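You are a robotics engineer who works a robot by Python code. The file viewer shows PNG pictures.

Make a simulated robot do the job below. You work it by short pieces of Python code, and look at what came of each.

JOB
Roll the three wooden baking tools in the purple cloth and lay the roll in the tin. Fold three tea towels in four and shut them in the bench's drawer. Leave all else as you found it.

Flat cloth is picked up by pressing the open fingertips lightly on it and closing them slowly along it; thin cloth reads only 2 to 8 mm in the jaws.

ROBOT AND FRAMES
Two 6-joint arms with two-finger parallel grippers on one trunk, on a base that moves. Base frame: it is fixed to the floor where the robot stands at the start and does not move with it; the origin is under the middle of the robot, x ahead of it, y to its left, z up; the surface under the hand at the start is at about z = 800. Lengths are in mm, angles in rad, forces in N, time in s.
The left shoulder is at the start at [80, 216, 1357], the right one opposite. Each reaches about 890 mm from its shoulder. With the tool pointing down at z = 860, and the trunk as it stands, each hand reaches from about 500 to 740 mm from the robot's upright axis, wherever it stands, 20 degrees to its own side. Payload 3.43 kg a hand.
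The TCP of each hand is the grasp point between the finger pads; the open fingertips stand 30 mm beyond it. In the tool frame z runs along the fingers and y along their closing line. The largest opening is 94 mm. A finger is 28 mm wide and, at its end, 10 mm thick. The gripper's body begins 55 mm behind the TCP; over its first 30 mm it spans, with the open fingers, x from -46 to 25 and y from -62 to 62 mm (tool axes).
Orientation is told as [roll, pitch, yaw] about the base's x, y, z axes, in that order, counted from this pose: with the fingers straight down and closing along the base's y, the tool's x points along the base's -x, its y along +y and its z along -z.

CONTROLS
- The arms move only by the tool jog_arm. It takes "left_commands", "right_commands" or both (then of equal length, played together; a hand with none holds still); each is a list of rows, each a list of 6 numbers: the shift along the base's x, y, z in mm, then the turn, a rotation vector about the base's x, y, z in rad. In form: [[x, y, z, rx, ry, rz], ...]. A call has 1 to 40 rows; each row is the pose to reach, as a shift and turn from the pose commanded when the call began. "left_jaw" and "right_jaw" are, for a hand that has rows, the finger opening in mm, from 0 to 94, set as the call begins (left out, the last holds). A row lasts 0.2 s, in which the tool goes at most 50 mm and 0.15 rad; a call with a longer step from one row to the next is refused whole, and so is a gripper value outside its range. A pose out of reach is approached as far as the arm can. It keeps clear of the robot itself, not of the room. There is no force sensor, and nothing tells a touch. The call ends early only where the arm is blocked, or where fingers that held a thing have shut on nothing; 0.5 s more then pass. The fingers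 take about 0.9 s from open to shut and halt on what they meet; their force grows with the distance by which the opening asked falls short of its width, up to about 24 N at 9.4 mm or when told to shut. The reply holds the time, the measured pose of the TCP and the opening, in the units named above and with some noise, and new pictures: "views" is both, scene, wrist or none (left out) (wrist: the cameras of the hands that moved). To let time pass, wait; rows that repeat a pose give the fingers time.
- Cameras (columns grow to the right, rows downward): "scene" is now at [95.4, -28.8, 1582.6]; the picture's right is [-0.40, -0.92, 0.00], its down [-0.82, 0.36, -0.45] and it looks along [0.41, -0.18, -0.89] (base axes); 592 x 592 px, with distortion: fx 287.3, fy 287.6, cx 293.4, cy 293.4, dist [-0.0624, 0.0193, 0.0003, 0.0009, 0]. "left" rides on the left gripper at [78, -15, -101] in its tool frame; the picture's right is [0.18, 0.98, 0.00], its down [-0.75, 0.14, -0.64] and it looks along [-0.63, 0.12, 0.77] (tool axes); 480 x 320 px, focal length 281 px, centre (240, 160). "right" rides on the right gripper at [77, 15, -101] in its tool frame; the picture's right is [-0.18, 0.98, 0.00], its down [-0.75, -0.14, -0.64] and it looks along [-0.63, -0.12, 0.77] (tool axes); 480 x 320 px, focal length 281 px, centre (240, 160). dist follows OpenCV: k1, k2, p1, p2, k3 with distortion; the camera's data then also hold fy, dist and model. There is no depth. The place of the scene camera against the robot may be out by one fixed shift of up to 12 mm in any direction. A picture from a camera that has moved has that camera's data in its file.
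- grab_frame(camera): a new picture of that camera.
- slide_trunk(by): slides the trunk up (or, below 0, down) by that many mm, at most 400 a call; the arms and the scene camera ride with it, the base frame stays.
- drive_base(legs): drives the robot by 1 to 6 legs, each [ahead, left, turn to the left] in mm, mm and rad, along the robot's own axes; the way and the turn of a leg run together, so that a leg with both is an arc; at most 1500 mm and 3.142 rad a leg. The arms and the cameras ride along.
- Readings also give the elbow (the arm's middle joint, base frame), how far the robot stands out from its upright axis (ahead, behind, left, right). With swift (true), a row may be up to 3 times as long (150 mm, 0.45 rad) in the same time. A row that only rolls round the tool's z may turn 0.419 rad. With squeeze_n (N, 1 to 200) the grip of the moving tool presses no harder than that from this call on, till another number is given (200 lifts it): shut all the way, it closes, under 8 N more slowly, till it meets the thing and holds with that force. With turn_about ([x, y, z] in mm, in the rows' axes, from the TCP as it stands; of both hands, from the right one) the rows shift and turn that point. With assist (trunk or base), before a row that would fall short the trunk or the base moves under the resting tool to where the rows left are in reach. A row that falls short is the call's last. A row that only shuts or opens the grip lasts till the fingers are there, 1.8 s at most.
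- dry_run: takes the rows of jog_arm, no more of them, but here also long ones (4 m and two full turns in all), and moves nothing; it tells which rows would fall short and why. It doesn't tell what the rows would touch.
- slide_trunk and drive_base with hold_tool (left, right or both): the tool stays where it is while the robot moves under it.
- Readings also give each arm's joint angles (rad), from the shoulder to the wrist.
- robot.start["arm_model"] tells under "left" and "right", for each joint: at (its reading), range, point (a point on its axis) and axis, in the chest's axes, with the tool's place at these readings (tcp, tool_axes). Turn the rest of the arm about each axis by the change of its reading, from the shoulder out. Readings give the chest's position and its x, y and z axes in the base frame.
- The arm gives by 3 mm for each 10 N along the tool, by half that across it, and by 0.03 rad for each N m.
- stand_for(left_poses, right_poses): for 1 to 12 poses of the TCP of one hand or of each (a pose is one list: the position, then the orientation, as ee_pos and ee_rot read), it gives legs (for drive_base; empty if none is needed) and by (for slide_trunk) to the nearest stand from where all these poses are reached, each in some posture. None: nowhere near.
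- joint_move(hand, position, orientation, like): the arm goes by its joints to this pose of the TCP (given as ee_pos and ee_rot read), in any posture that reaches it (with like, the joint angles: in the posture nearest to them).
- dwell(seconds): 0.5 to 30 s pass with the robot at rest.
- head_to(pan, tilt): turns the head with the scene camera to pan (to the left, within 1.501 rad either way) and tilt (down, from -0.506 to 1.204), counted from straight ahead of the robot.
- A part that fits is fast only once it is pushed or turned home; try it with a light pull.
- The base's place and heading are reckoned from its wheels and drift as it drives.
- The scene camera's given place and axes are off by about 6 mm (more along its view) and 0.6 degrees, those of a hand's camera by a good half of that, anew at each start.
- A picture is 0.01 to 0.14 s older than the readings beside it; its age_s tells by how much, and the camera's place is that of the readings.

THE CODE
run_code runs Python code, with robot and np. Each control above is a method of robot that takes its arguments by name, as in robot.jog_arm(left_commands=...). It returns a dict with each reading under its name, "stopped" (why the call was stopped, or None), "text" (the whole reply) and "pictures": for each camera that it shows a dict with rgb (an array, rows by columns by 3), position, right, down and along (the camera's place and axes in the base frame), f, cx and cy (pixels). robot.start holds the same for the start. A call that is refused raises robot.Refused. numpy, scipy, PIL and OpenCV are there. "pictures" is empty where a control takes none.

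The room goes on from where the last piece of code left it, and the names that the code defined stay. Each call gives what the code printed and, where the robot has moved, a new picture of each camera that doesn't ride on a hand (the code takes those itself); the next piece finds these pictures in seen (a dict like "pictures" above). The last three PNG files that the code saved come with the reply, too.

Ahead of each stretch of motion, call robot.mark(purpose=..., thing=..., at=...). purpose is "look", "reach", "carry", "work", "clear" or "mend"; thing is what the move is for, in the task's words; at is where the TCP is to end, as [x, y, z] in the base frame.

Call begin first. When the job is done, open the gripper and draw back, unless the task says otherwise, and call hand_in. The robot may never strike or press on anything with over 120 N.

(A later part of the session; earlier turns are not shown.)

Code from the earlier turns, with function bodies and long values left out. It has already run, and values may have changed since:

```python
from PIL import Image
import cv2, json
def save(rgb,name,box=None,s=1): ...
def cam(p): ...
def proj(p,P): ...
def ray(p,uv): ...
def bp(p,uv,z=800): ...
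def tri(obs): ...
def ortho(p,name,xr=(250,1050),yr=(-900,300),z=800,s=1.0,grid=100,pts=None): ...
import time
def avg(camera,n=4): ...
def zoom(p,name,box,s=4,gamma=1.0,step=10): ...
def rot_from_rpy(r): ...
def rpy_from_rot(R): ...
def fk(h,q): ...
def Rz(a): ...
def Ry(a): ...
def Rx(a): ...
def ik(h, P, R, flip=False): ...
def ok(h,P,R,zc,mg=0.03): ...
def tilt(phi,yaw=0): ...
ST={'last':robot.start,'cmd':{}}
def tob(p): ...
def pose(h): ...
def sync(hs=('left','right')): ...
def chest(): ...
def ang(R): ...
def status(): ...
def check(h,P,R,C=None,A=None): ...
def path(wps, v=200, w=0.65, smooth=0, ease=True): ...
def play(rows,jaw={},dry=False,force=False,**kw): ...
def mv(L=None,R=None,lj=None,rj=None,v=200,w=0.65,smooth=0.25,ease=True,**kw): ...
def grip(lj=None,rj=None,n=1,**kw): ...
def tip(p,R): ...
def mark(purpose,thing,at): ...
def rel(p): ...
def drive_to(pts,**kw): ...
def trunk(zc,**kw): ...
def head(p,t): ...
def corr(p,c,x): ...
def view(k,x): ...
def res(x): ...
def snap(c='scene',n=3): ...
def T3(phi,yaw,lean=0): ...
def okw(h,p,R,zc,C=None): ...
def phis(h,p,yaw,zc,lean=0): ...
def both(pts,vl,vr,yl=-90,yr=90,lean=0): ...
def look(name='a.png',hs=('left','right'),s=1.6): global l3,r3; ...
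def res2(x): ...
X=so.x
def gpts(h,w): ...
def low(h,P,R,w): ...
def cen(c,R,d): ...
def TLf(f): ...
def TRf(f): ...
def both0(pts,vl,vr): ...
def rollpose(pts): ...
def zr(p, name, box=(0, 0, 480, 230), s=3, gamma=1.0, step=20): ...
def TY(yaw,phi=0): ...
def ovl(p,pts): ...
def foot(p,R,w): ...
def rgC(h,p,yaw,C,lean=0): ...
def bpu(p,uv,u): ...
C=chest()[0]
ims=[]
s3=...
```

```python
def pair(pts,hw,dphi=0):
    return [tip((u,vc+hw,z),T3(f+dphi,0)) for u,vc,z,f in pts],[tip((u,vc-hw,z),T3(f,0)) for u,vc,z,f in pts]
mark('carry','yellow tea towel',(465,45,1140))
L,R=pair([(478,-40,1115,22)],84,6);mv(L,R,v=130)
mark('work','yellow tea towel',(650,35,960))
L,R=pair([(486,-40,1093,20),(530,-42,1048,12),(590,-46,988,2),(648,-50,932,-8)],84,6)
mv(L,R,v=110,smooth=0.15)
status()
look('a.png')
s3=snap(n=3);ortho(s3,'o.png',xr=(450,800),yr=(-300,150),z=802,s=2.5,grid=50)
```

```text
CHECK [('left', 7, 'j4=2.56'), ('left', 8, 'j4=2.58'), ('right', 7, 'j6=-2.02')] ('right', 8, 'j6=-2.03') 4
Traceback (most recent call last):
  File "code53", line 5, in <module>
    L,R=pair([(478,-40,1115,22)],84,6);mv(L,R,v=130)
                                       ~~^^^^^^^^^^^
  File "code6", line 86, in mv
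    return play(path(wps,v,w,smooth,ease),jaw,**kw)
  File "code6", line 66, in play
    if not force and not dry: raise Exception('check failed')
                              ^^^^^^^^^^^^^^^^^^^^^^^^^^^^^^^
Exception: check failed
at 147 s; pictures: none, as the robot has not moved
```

```python
mark('carry','yellow tea towel',(470,40,1135))
L,R=pair([(485,-45,1107,23)],84,2);mv(L,R,v=130)
mark('work','yellow tea towel',(650,35,960))
L,R=pair([(491,-45,1090,20),(532,-46,1048,12),(590,-48,988,3),(648,-50,932,-6)],84,4)
mv(L,R,v=110,smooth=0.15)
status()
look('a.png')
s3=snap(n=3);ortho(s3,'o.png',xr=(450,800),yr=(-300,150),z=802,s=2.5,grid=50)
```

```text
left [650.6  34.  961.9] tip [649.5  34.  931.9] err [ 1.5  0.  -0.1] rv [-0.   2.1  0. ] open 9.5 q [-0.11, 0.35, 0.0, 1.31, 0.0, -1.7, 0.11]
right [ 652.9 -134.8  960.9] tip [ 649.9 -134.9  931.1] err [ 1.8 -0.8 -0.9] rv [-0.1  5.8  0.2] open 1.7 q [-0.4, 0.54, 0.0, 1.0, 0.04, -1.64, 0.4]
t 153.0 chest [ 103.7 -128.3 1504.3] hd -0.02 stopped None out [620.0, 360.0, 350.0, 370.0]
at 153 s; pictures: scene, a.png, o.png
```

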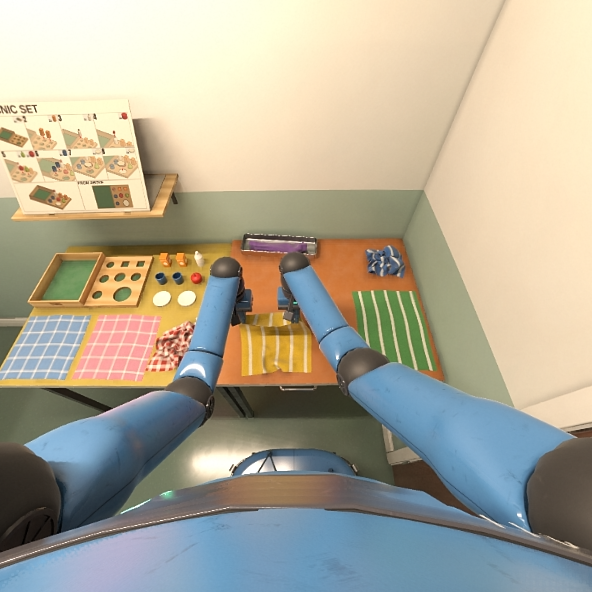

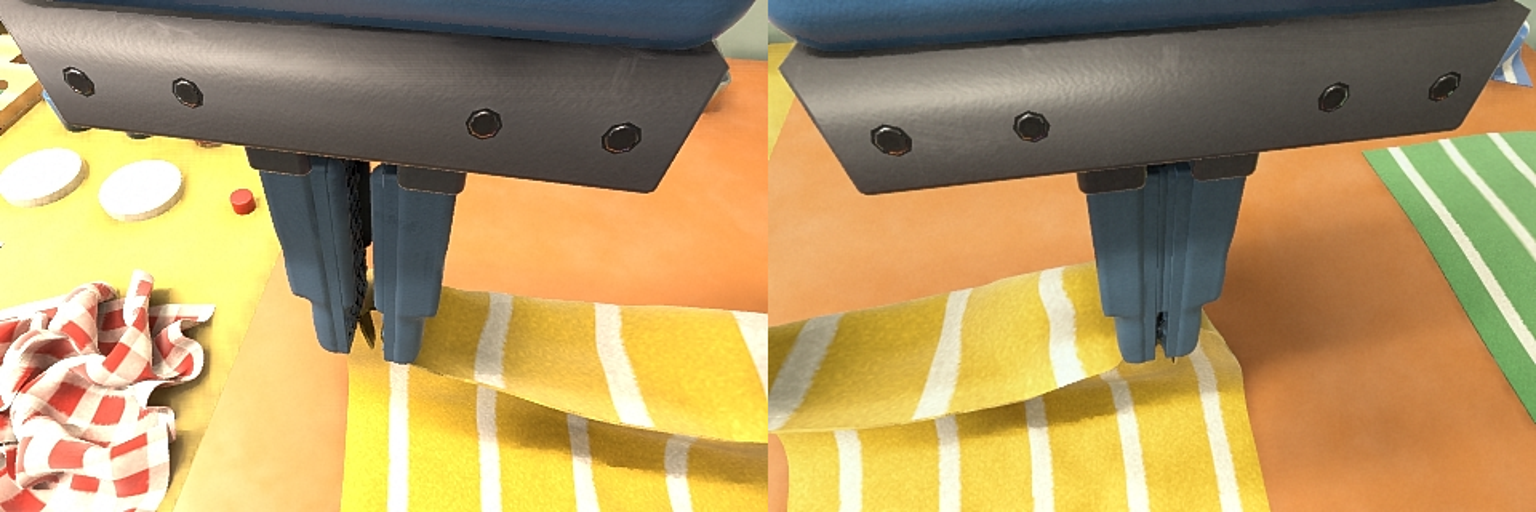

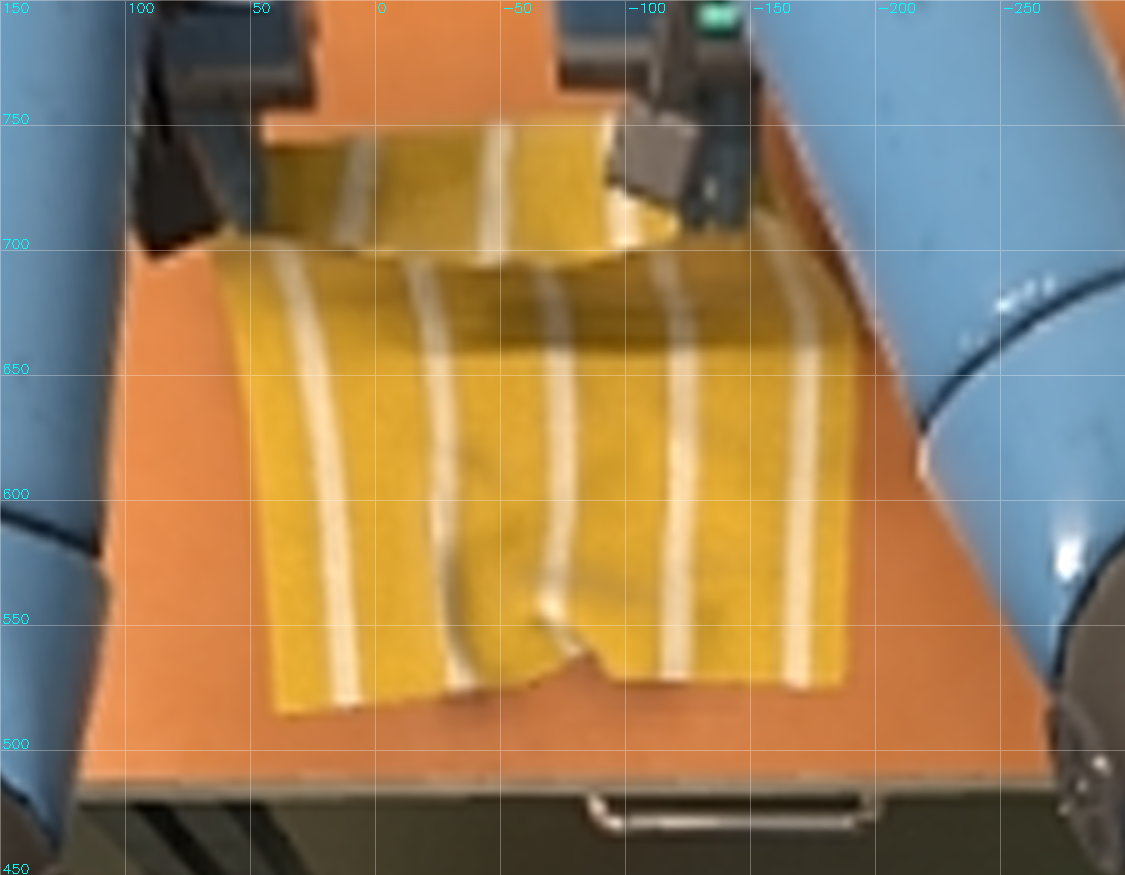

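```python
mark('work','yellow tea towel',(516,16,842))
L=[tip((598,26,886),T3(3,0)),tip((548,19,840),T3(10,0)),tip((519,17,815),T3(14,0))]
R=[tip((603,-143,886),T3(-3,0)),tip((558,-151,840),T3(1,0)),tip((532,-153,812),T3(3,0))]
mv(L,R,v=100,smooth=0.15)
status()
l3=snap('left');r3=snap('right')
look('a.png')
s3=snap(n=3);ortho(s3,'o.png',xr=(450,800),yr=(-300,150),z=804,s=2.5,grid=50)
```

```text
left [512.8  16.8 843.8] tip [520.   16.8 814.7] err [ 1.1 -0.2 -0.3] rv [ -0.  -13.8  -0.1] open 9.5 q [-0.25, -0.14, 0.0, 1.52, -0.06, -1.14, 0.26]
right [ 532.1 -153.8  840.8] tip [ 533.6 -153.8  810.8] err [ 1.7 -0.8 -1.2] rv [-0.  -2.8 -0.1] open 1.7 q [-0.51, 0.14, 0.0, 1.22, -0.03, -1.31, 0.52]
t 155.7 chest [ 104.  -128.3 1504.3] hd -0.02 stopped None out [470.0, 360.0, 350.0, 370.0]
at 156 s; pictures: scene, a.png, o.png
```

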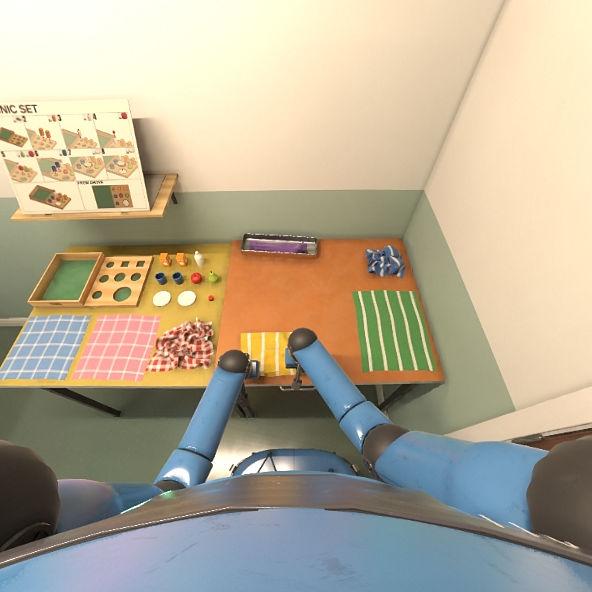

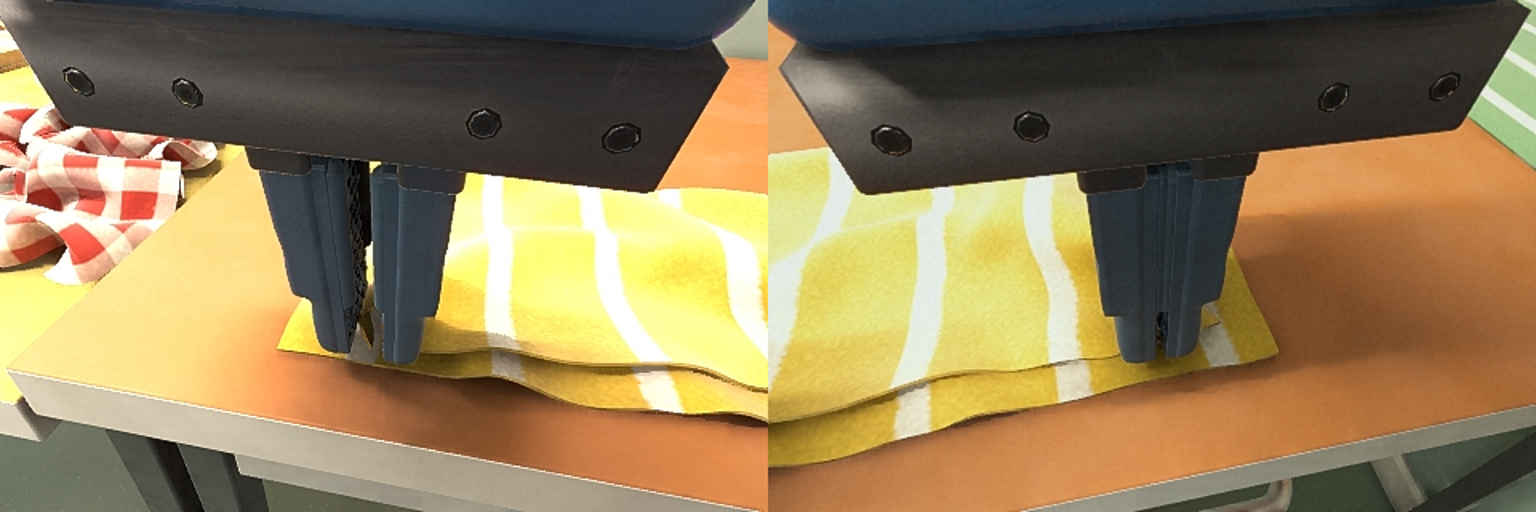

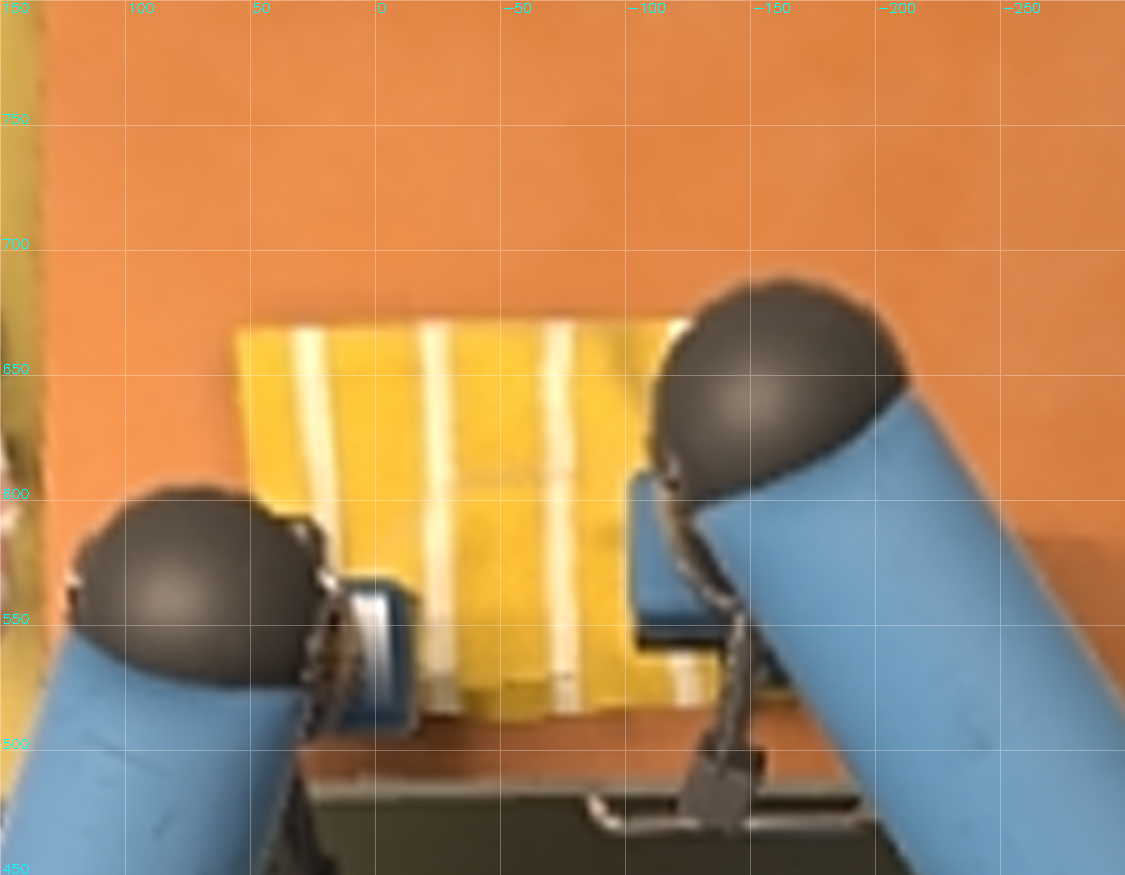

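```python
mark('clear','yellow tea towel',(507,30,880))
mv([tip((514,17,810),T3(14,0))],[tip((526,-153,808),T3(3,0))],v=50)
grip(40,40,n=2)
look('b.png')
status()
```

```text
left [508.1  16.6 838.5] tip [515.2  16.6 809.4] err [ 1.3 -0.4 -0.6] rv [ -0.  -13.8  -0.1] open 39.8 q [-0.25, -0.15, 0.0, 1.51, -0.07, -1.13, 0.27]
right [ 527.  -153.5  836.8] tip [ 528.5 -153.5  806.8] err [ 2.6 -0.5 -1.2] rv [-0.  -2.8 -0.1] open 39.8 q [-0.52, 0.13, 0.0, 1.22, -0.03, -1.3, 0.53]
t 157.8 chest [ 104.  -128.3 1504.3] hd -0.02 stopped None out [470.0, 360.0, 350.0, 370.0]
at 158 s; pictures: scene, b.png
```

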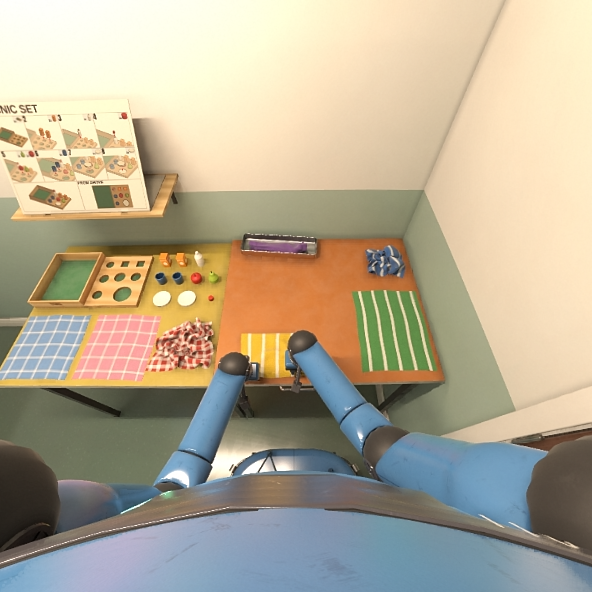

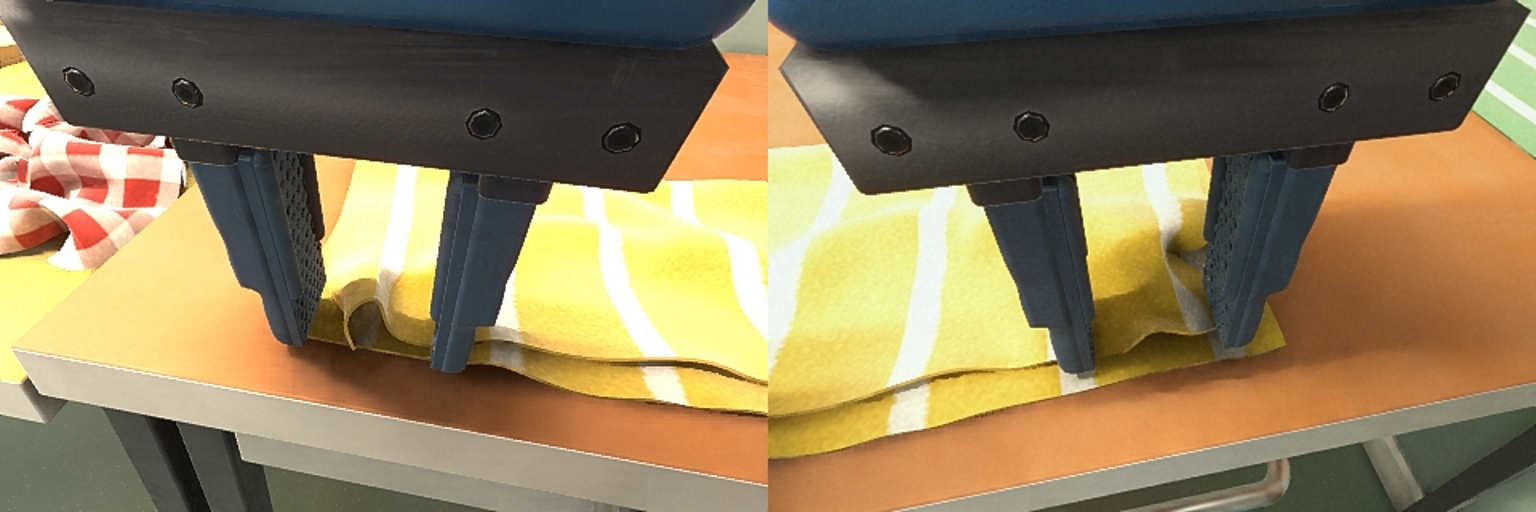

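```python
l5=snap('left');r5=snap('right');s5=snap()
zr(l5,'l.png',(100,0,400,120),4.5,0.8);zr(r5,'r.png',(0,0,320,120),4.5,0.8)
zoom(s5,'o.png',(255,365,345,405),14,0.7)
```

```text
at 158 s; pictures: l.png, r.png, o.png
```

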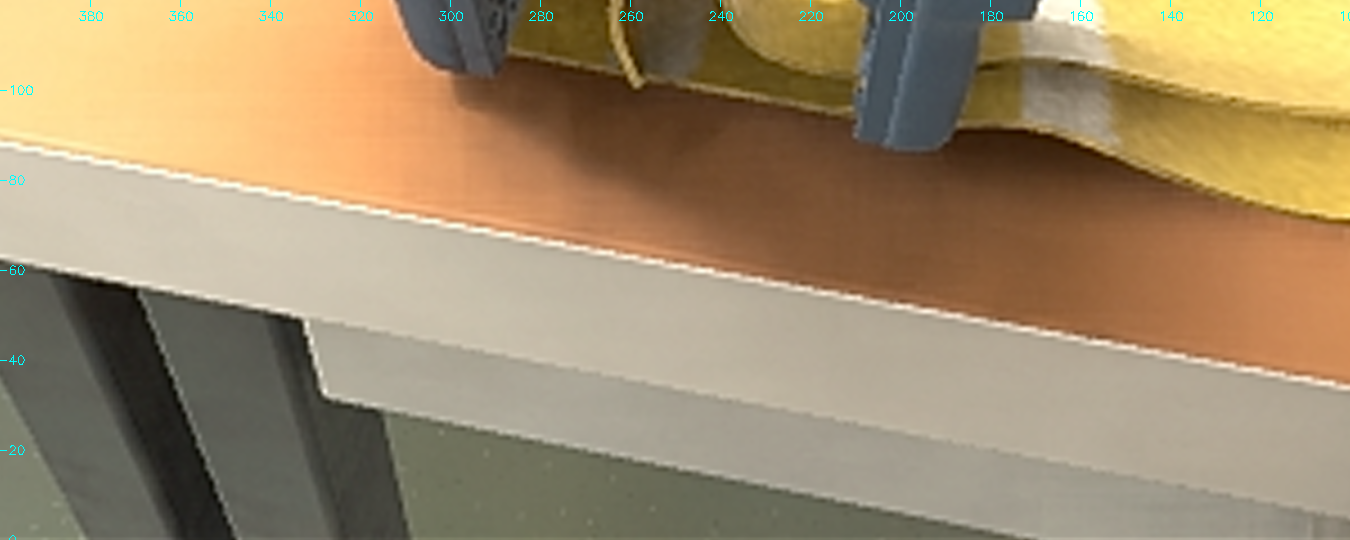

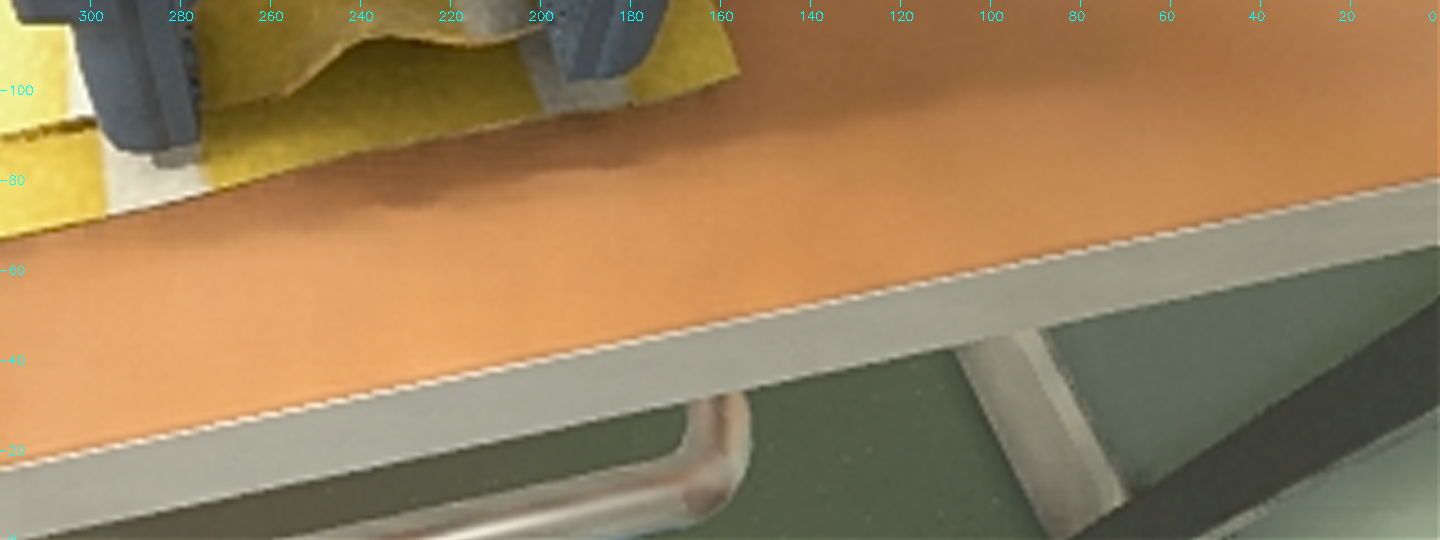

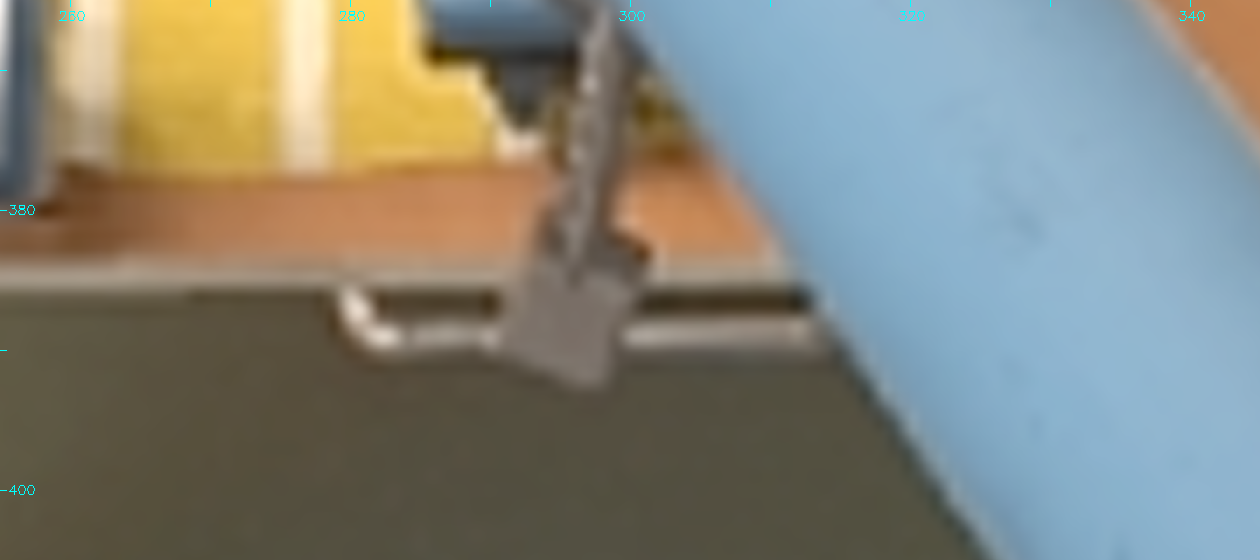

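```python
def linefit(obs):
    A=[];b=[]
    for p,uv in obs:
        C,v=ray(p,[uv]);v=v[0];n=np.array([v[2],-v[0]]);n/=np.linalg.norm(n);A.append(n);b.append(n@C[[0,2]])
    A=np.array(A);b=np.array(b);x=np.linalg.lstsq(A,b,rcond=None)[0];return x,A@x-b
PR0c,PL0c,r1c,s2c=view('PR0',X),view('PL0',X),view('r1',X),view('s2',X)
print('bar',linefit([(PR0c,(410,55)),(r5,(200,4.5)),(s5,(305,389)),(s2c,(256,419.5)),(r1c,(347,10))]))
print('bar hand cams',linefit([(PR0c,(410,55)),(r5,(200,4.5)),(r1c,(347,10))]))
print('edge',linefit([(PR0c,(240,93)),(r5,(160,47.5)),(l5,(240,59)),(r1c,(319,66))]))
print('under edge',linefit([(PR0c,(100,79)),(r5,(160,32.5)),(l5,(240,32))]))
print('front BL',tri([(l5,(328,32)),(PL0c,(257,85))]))
print('front bottom',linefit([(l5,(260,18)),(PR0c,(240,74.5)),(PL0c,(200,65))]))
print('right post',tri([(r5,(161,15)),(PR0c,(352,60))]))
for z in(680,700,720): print(z,bp(PR0c,[(180,75)],z),bp(l5,[(328,32)],z),bp(s5,[(281,388.5),(314,388.5)],z).tolist())
```

```text
bar (array([487.9, 739.1]), array([ 0.5, -1.3,  0. ,  2.5, -1.8]))
bar hand cams (array([483.7, 752.2]), array([-0.,  0., -0.]))
edge (array([486.7, 804.6]), array([ 2.5, -1. , -1.4, -0.1]))
under edge (array([486.9, 780.3]), array([ 1.7, -0.7, -1. ]))
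front BL (array([521.9,  85.5, 692.6]), [1.6, 1.6])
front bottom (array([548.3, 635.1]), array([-0.2,  1. , -0.8]))
right post (array([ 496.4, -205.8,  718.1]), [3.8, 3.8])
680 [[ 529.7 -382.1  680. ]] [[526.5  90.8 680. ]] [[506.25523929374083, -85.6533753358798, 680.0], [505.5056571867706, -204.24163821144822, 680.0]]
700 [[ 521.1 -377.6  700. ]] [[516.6  83.3 700. ]] [[500.8001224955867, -86.46465560962487, 700.0], [500.06491498339756, -202.7787737200411, 700.0]]
720 [[ 512.4 -373.2  720. ]] [[506.8  75.8 720. ]] [[495.3450056974326, -87.27593588336993, 719.9999999999999], [494.6241727800244, -201.31590922863398, 720.0]]
at 158 s; pictures: none, as the robot has not moved
```

```python
mark('reach','drawer handle',(395,-165,770))
L=[tip((516,20,845),T3(14,0)),tip((560,5,930),T3(12,-45)),tip((600,-10,1010),T3(12,-90))]
R=[tip((529,-156,845),T3(5,0)),tip((535,-165,880),T3(38,45)),tip((540,-165,885),T3(68,90))]
mv(L,R,rj=36,v=[110,200,200],w=0.72)
s6=snap()
drive_to([(-10,-128,0)])
trunk(1380)
status()
r6=snap('right');s7=snap()
ortho(s6,'o.png',xr=(450,800),yr=(-300,150),z=804,s=2.5,grid=50)
zoom(r6,'r.png',(0,0,480,240),2.8,0.8,step=20)
```

```text
left [478.5  -8.4 914.8] tip [484.7  -8.4 885.5] err [0. 0. 0.] rv [  9.4  -9.4 -89.4] open 39.8 q [-0.26, 0.1, 0.0, 1.87, -0.05, -1.77, -1.33]
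right [ 398.3 -164.5  771.7] tip [ 426.1 -164.4  760.4] err [0. 0. 0.] rv [-52.6 -52.8  78.7] open 35.8 q [-0.9, -0.22, 0.0, 1.35, -1.44, -0.82, 0.26]
t 165.7 chest [ -12.2 -128.6 1380.4] hd 0.23 stopped None out [530.0, 380.0, 350.0, 370.0]
at 166 s; pictures: scene, o.png, r.png
```

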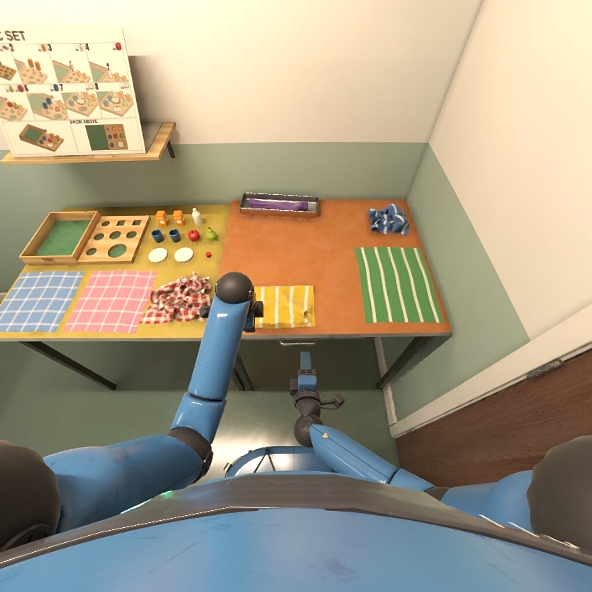

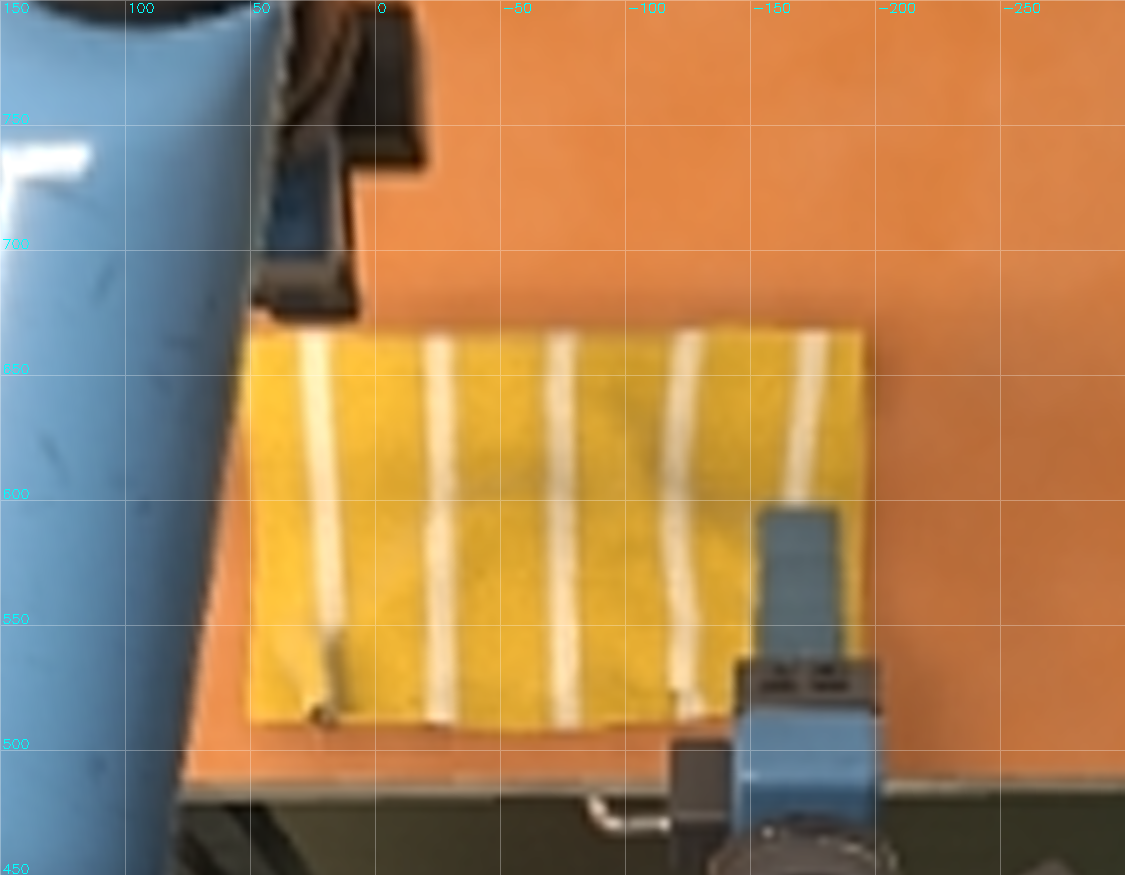

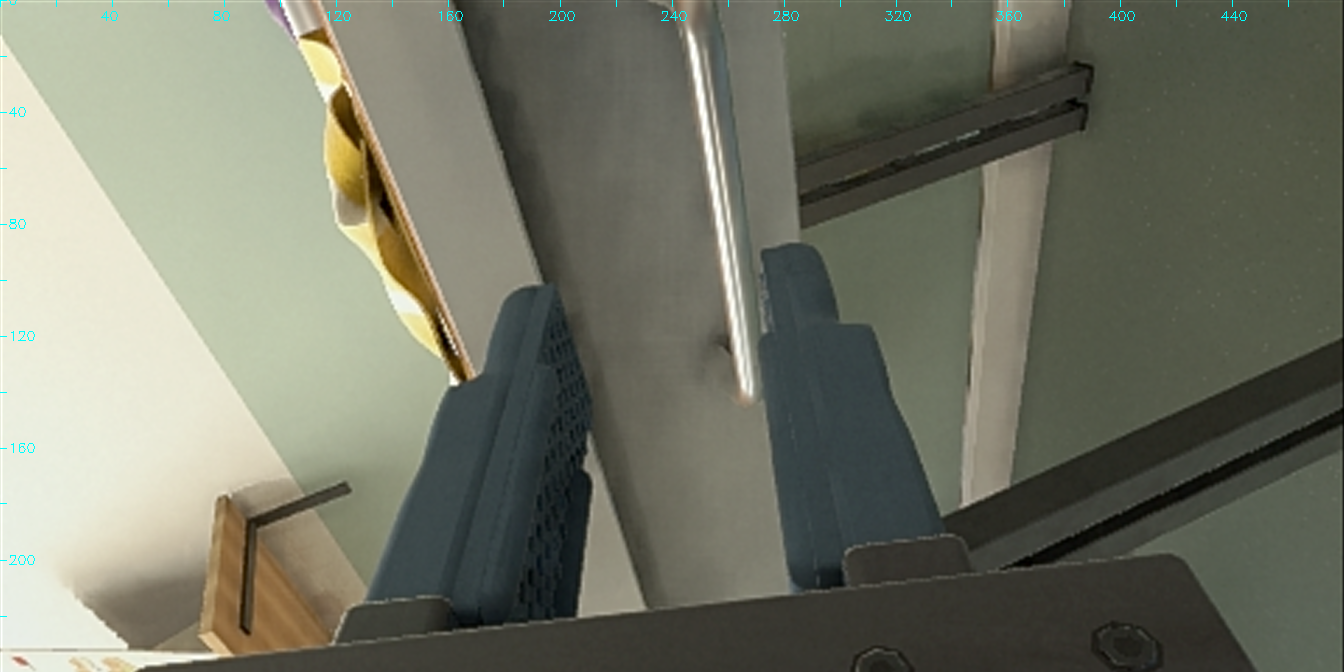

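```python
print('bar',linefit([(r6,(260,80)),(r6,(253,25)),(r5,(200,4.5)),(PR0c,(410,55)),(s7,(297,343.5))]))
print('edge',linefit([(r6,(148,80)),(r5,(160,47.5)),(l5,(240,59)),(s7,(330,336))]))
print('under',linefit([(r6,(186,80)),(r5,(160,32.5)),(l5,(240,32))]))
print('front bottom',linefit([(r6,(284,60)),(l5,(260,18)),(PR0c,(240,74.5))]))
print(bpu(r6,[(253,5),(267,143)],490))
```

```text
bar (array([493. , 719.9]), array([ 0.2, -0.5, -1.9,  2.5, -0.3]))
edge (array([485.4, 800.4]), array([-0.1,  1.6,  2. , -3.5]))
under (array([487.5, 776.6]), array([-0.1, -0.2,  0.3]))
front bottom (array([528.4, 679.3]), array([ 0.1, -1.8,  1.7]))
[[ 490.  -200.5  718.5]
 [ 490.   -86.3  723.6]]
at 166 s; pictures: none, as the robot has not moved
```

```python
def bar(u,f,z=720,v=-148): return cen((u,v,z),T3(f,90),17)
mark('reach','drawer handle',(477,-148,727))
mv(None,[bar(455,66,735),bar(492,65)],v=[120,70],smooth=0.15)
grip(rj=0,squeeze_n=16)
status()
look('a.png',('right',),2)
```

```text
left [478.2  -8.3 914.2] tip [484.5  -8.3 884.9] err [-0.2  0.1 -0.6] rv [  9.4  -9.4 -89.4] open 39.8 q [-0.26, 0.1, 0.0, 1.87, -0.05, -1.77, -1.33]
right [ 475.5 -147.4  727. ] tip [ 502.8 -147.4  714.4] err [-1.1  0.6 -0.2] rv [-50.8 -50.6  79.6] open 9.8 q [-0.72, 0.04, 0.0, 0.94, -1.62, -0.65, 0.41]
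t 170.0 chest [ -12.2 -128.5 1380.4] hd 0.23 stopped None out [530.0, 380.0, 350.0, 370.0]
at 170 s; pictures: scene, a.png
```

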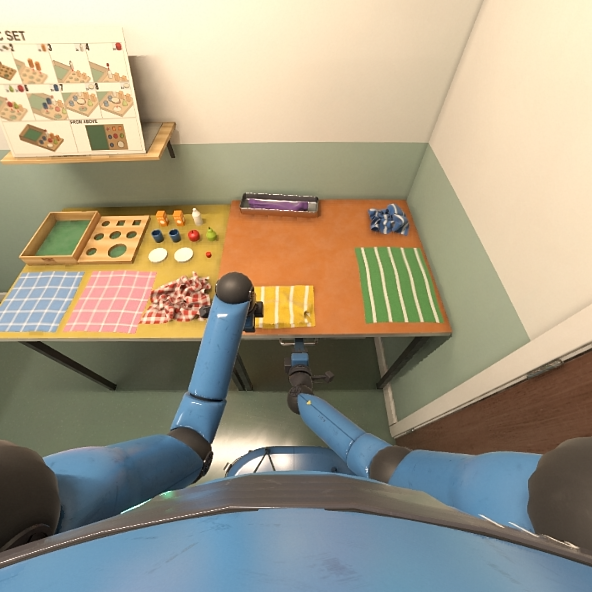

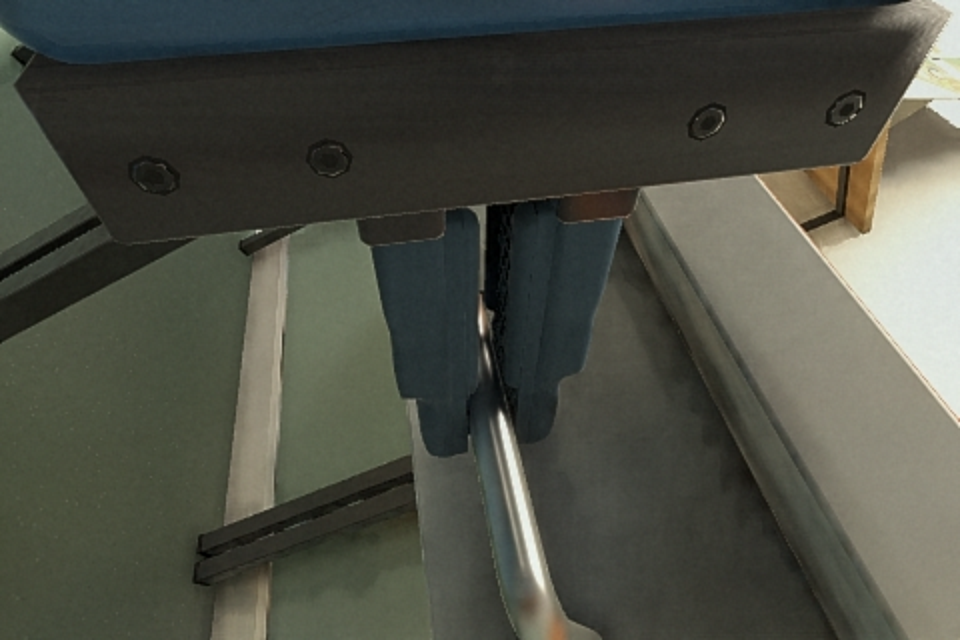

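```python
mark('work','drawer',(228,-148,737))
mv(None,[bar(450,62),bar(390,48)],v=90)
status()
e=pose('right')[0]-ST['cmd']['right'][0]
if np.linalg.norm(e)<4 and ST['last']['right_opening']>7:
    mv(None,[bar(310,27),bar(232,8)],v=90)
    status()
look('a.png',('right',),2)
s7=snap();ortho(s7,'o.png',xr=(180,600),yr=(-450,150),z=770,s=2,grid=50)
```

```text
left [478.3  -8.5 914.2] tip [484.5  -8.5 884.9] err [-0.2 -0.1 -0.6] rv [  9.4  -9.4 -89.4] open 39.8 q [-0.26, 0.1, 0.0, 1.87, -0.05, -1.77, -1.33]
right [ 376.3 -147.9  732.1] tip [ 398.7 -148.   712.1] err [-1.1  0.1  0.7] rv [-38.1 -37.4  84.6] open 9.8 q [-0.9, -0.19, 0.0, 1.39, -0.91, -0.84, -0.17]
t 172.0 chest [ -12.3 -128.8 1380.4] hd 0.23 stopped None out [530.0, 380.0, 350.0, 370.0]
left [478.4  -8.6 914.3] tip [484.6  -8.6 885. ] err [-0.1 -0.2 -0.5] rv [  9.4  -9.4 -89.4] open 39.8 q [-0.26, 0.1, 0.0, 1.87, -0.05, -1.77, -1.33]
right [ 227.2 -148.3  737.6] tip [ 231.5 -148.4  707.9] err [-2.4 -0.3  0.8] rv [-6.6 -6.3 90.7] open 9.8 q [-0.98, -0.3, 0.0, 1.73, -0.12, -1.35, -0.58]
t 174.3 chest [ -12.  -129.  1380.4] hd 0.23 stopped None out [530.0, 380.0, 350.0, 370.0]
at 174 s; pictures: scene, a.png, o.png
```

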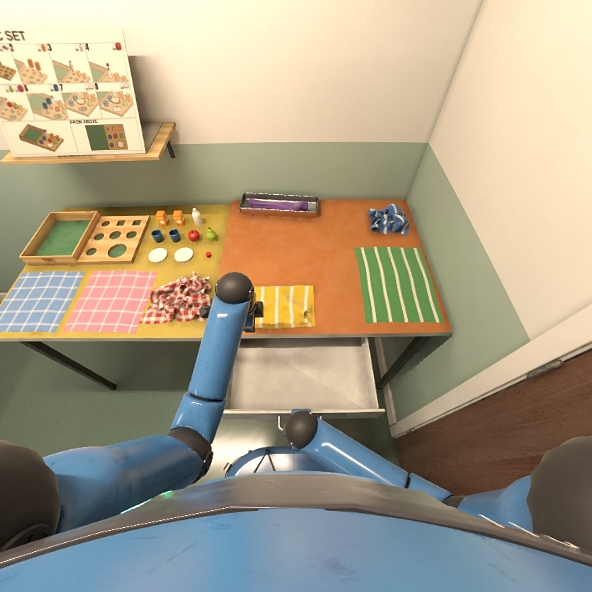

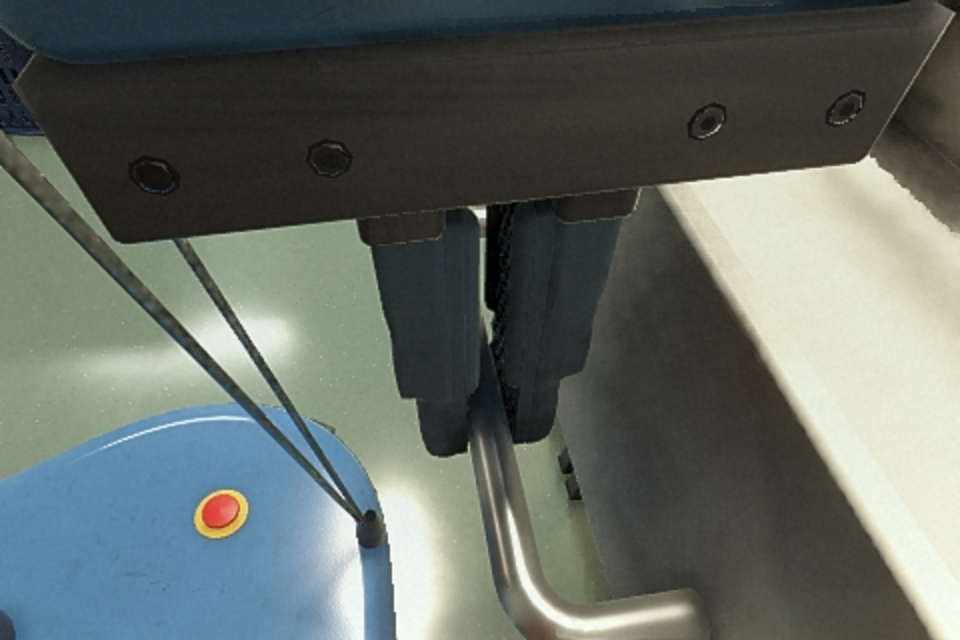

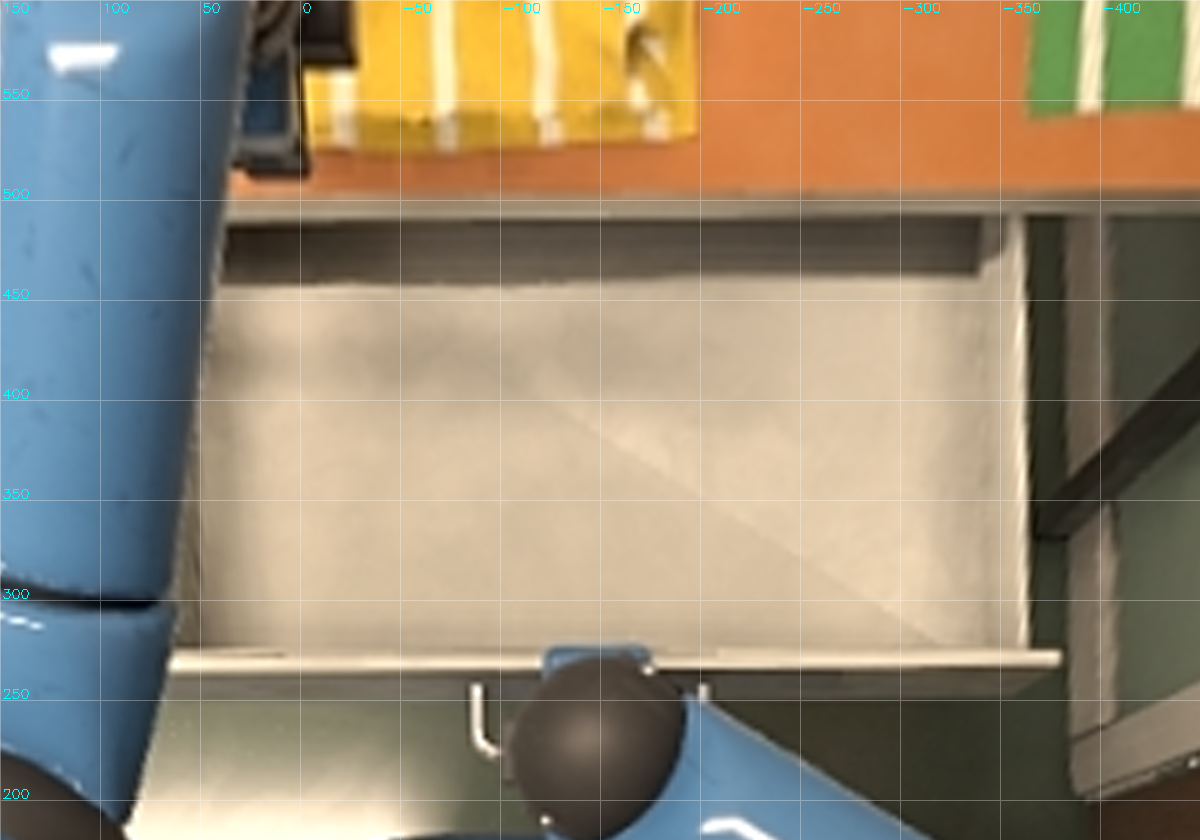

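```python
r7=snap('right');s7=snap(n=5)
zoom(s7,'o.png',(215,395,330,490),9,0.7)
zoom(r7,'r.png',(240,0,480,280),3.5,0.7,step=20)
print(chest()[0])
```

```text
[ -12.  -129.  1380.4]
at 174 s; pictures: o.png, r.png
```

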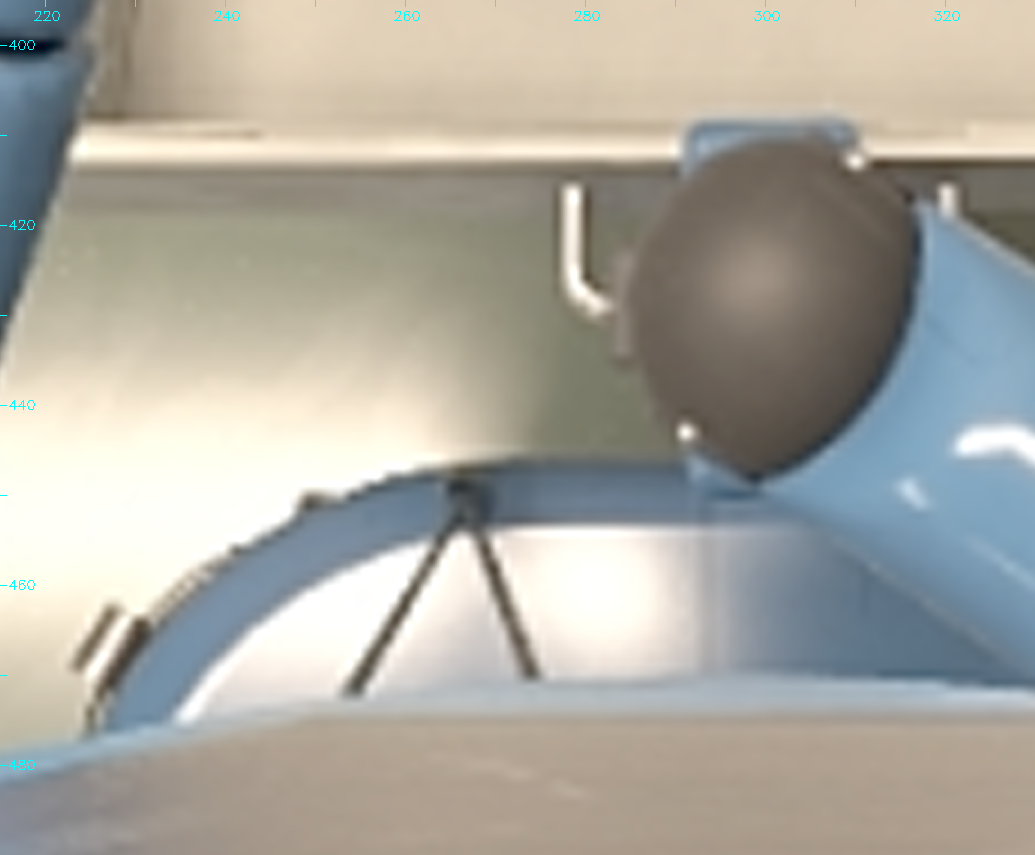

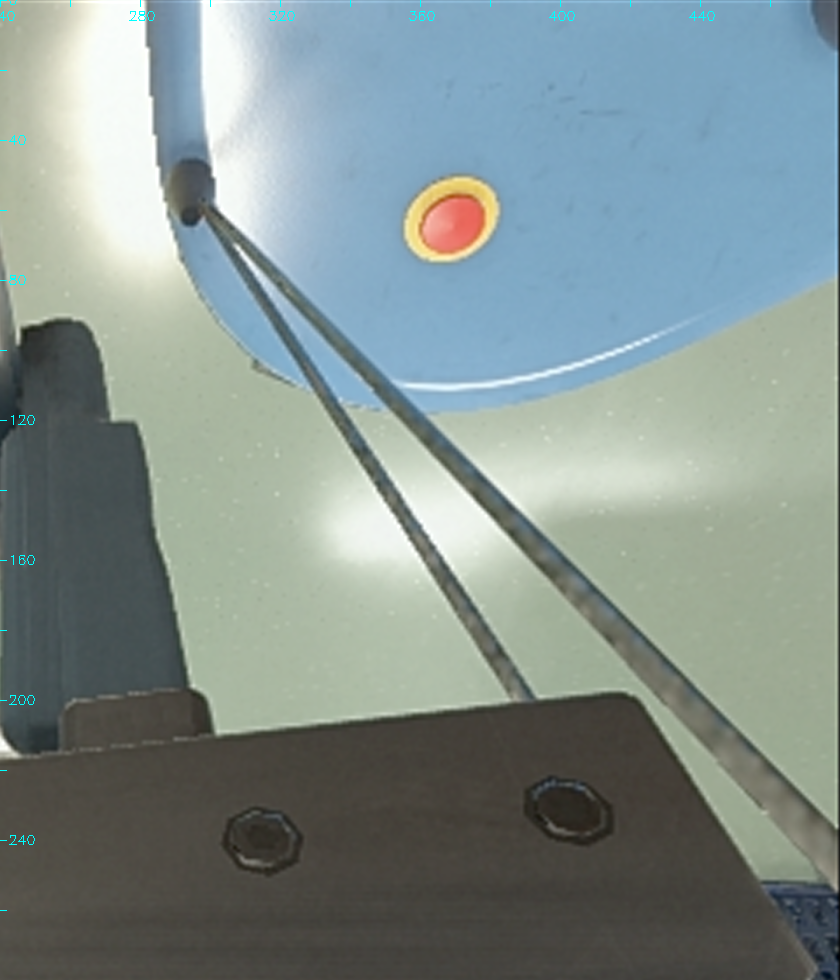

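```python
def plane(p,a,b):
    C,v=ray(p,[a,b]);n=np.cross(v[0],v[1]);n/=np.linalg.norm(n);return n,n@C
C=chest()[0]
print('anchor',tri([(s7,(266.5,451)),(r7,(296,57))])[0]-[C[0],C[1],0])
for sa,ra in((((268,454),(274,470)),((300,60),(479,243))),(((264.5,454),(254,472)),((300,62),(390,200)))):
    n1,d1=plane(s7,*sa);n2,d2=plane(r7,*ra)
    for z in(680,720,780,950):
        print(z,np.linalg.solve([n1,n2,[0,0,1]],[d1,d2,z])-[C[0],C[1],0],end=' ')
    print()
```

```text
anchor [217.1 107.6 314.4]
680 [138.9  52.9 680. ] 720 [130.5  47.2 720. ] 780 [117.9  38.7 780. ] 950 [ 82.4  14.6 950. ] 
680 [128.7 115.2 680. ] 720 [119.8 115.2 720. ] 780 [106.5 115.3 780. ] 950 [ 68.7 115.6 950. ]
at 174 s; pictures: none, as the robot has not moved
```

```python
def segd(a,b,c,d):
    t=np.linspace(0,1,15)[:,None];P=a+(b-a)*t;Q=c+(d-c)*t
    return np.linalg.norm(P[:,None]-Q[None],axis=2).min()
def caps(h,P,R,C=None):
    C0,A=chest();C=C0 if C is None else np.array(C,float)
    q=check(h,P,R,C,A)[1].copy()
    if h=='right': q[4]*=-1;q[6]*=-1
    pts=fk(h,q)[2];S,E,W=[A@pts[i]+C for i in(1,3,5)]
    f=lambda x,y,z:P+R@np.array([x,y,z]);s=-15 if h=='left' else 15
    return [(S,E,55,'up'),(E,W,42,'fore'),(W,f(0,0,-130),46,'wrist'),(f(0,-42,-80),f(0,42,-80),32,'body'),(f(-28,0,-65),f(-28,0,-95),24,'blk'),(f(30,0,-125),f(78,s,-101),20,'cam'),(f(0,0,-50),f(0,0,15),22,'fing')]
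def gap(Lp,Rp,C=None):
    a=caps('left',*Lp,C);b=caps('right',*Rp,C)
    return min((round(segd(x[0],x[1],y[0],y[1])-x[2]-y[2]),x[3],y[3]) for x in a for y in b)
FARL=T3(0,180);NEARR=T3(20,0)
for C in((60,-128,1340),(60,-100,1330),(60,-128,1360)):
    print(C,okw('left',(650,-177,800),FARL,C[2],np.array(C,float)),okw('left',(650,-177,840),FARL,C[2],np.array(C,float)),okw('right',(533,-172,803),NEARR,C[2],np.array(C,float)),gap(tip((650,-177,800),FARL),tip((533,-172,803),NEARR),C))
grip(rj=26,n=1)
mark('reach','yellow tea towel',(520,-175,865))
L=[tip((500,-15,890),T3(12,-100)),tip((555,-70,895),T3(9,-145)),tip((578,-172,885),T3(4,-179))]
R=[tip((228,-150,800),T3(6,90)),tip((350,-200,885),T3(14,45)),tip((458,-175,885),T3(22,0))]
rows=path({'left':L,'right':R},v=[120,200,200],w=0.7,smooth=0.2)
print(min(gap(a,b) for a,b in zip(rows['left'],rows['right'])))
play(rows,{'left':30})
status()
```

```text
(60, -128, 1340) True True True (7, 'fore', 'wrist')
(60, -100, 1330) True True True (15, 'fore', 'wrist')
(60, -128, 1360) True True True (14, 'fore', 'wrist')
(4, 'fore', 'wrist')
left [ 575.2 -172.4  914.6] tip [ 577.3 -172.3  884.7] err [-0.7 -0.4 -0.3] rv [   6.3    0.1 -178.8] open 31.6 q [-0.49, 0.61, 0.0, 1.12, -0.04, -1.67, -2.64]
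right [ 445.3 -174.9  912.1] tip [ 456.6 -175.   884.3] err [-1.4  0.1 -0.7] rv [ -0.2 -22.1  -0.2] open 25.8 q [-0.51, -0.0, 0.0, 1.96, -0.19, -1.62, 0.48]
t 179.1 chest [ -12.  -128.4 1380.4] hd 0.23 stopped None out [680.0, 380.0, 350.0, 370.0]
at 179 s; pictures: scene
```

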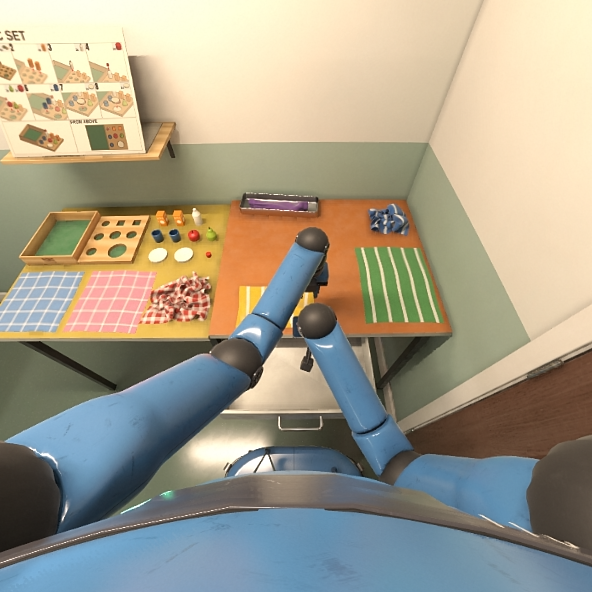

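```python
drive_to([(60,-124,0)])
trunk(1350)
status()
l4=snap('left');r4=snap('right')
a=ortho(l4,'l.png',xr=(490,700),yr=(-230,-90),z=803,s=4.5,grid=20)
b=ortho(r4,'r.png',xr=(490,700),yr=(-230,-90),z=803,s=4.5,grid=20)
Image.fromarray(np.hstack([np.array(Image.open('l.png')),np.array(Image.open('r.png'))])).save('r.png')
look('a.png')
```

```text
left [ 646.6 -169.4  884.7] tip [ 648.7 -169.3  854.8] err [0. 0. 0.] rv [   6.4    0.1 -178.9] open 31.6 q [-0.49, 0.61, 0.0, 1.12, -0.03, -1.67, -2.64]
right [ 516.9 -171.2  882.3] tip [ 528.2 -171.3  854.5] err [0. 0. 0.] rv [ -0.2 -22.1  -0.3] open 25.8 q [-0.51, -0.0, 0.0, 1.96, -0.19, -1.61, 0.48]
t 181.6 chest [  59.3 -123.4 1350.2] hd 0.02 stopped None out [680.0, 380.0, 350.0, 370.0]
at 182 s; pictures: scene, l.png, r.png, a.png
```

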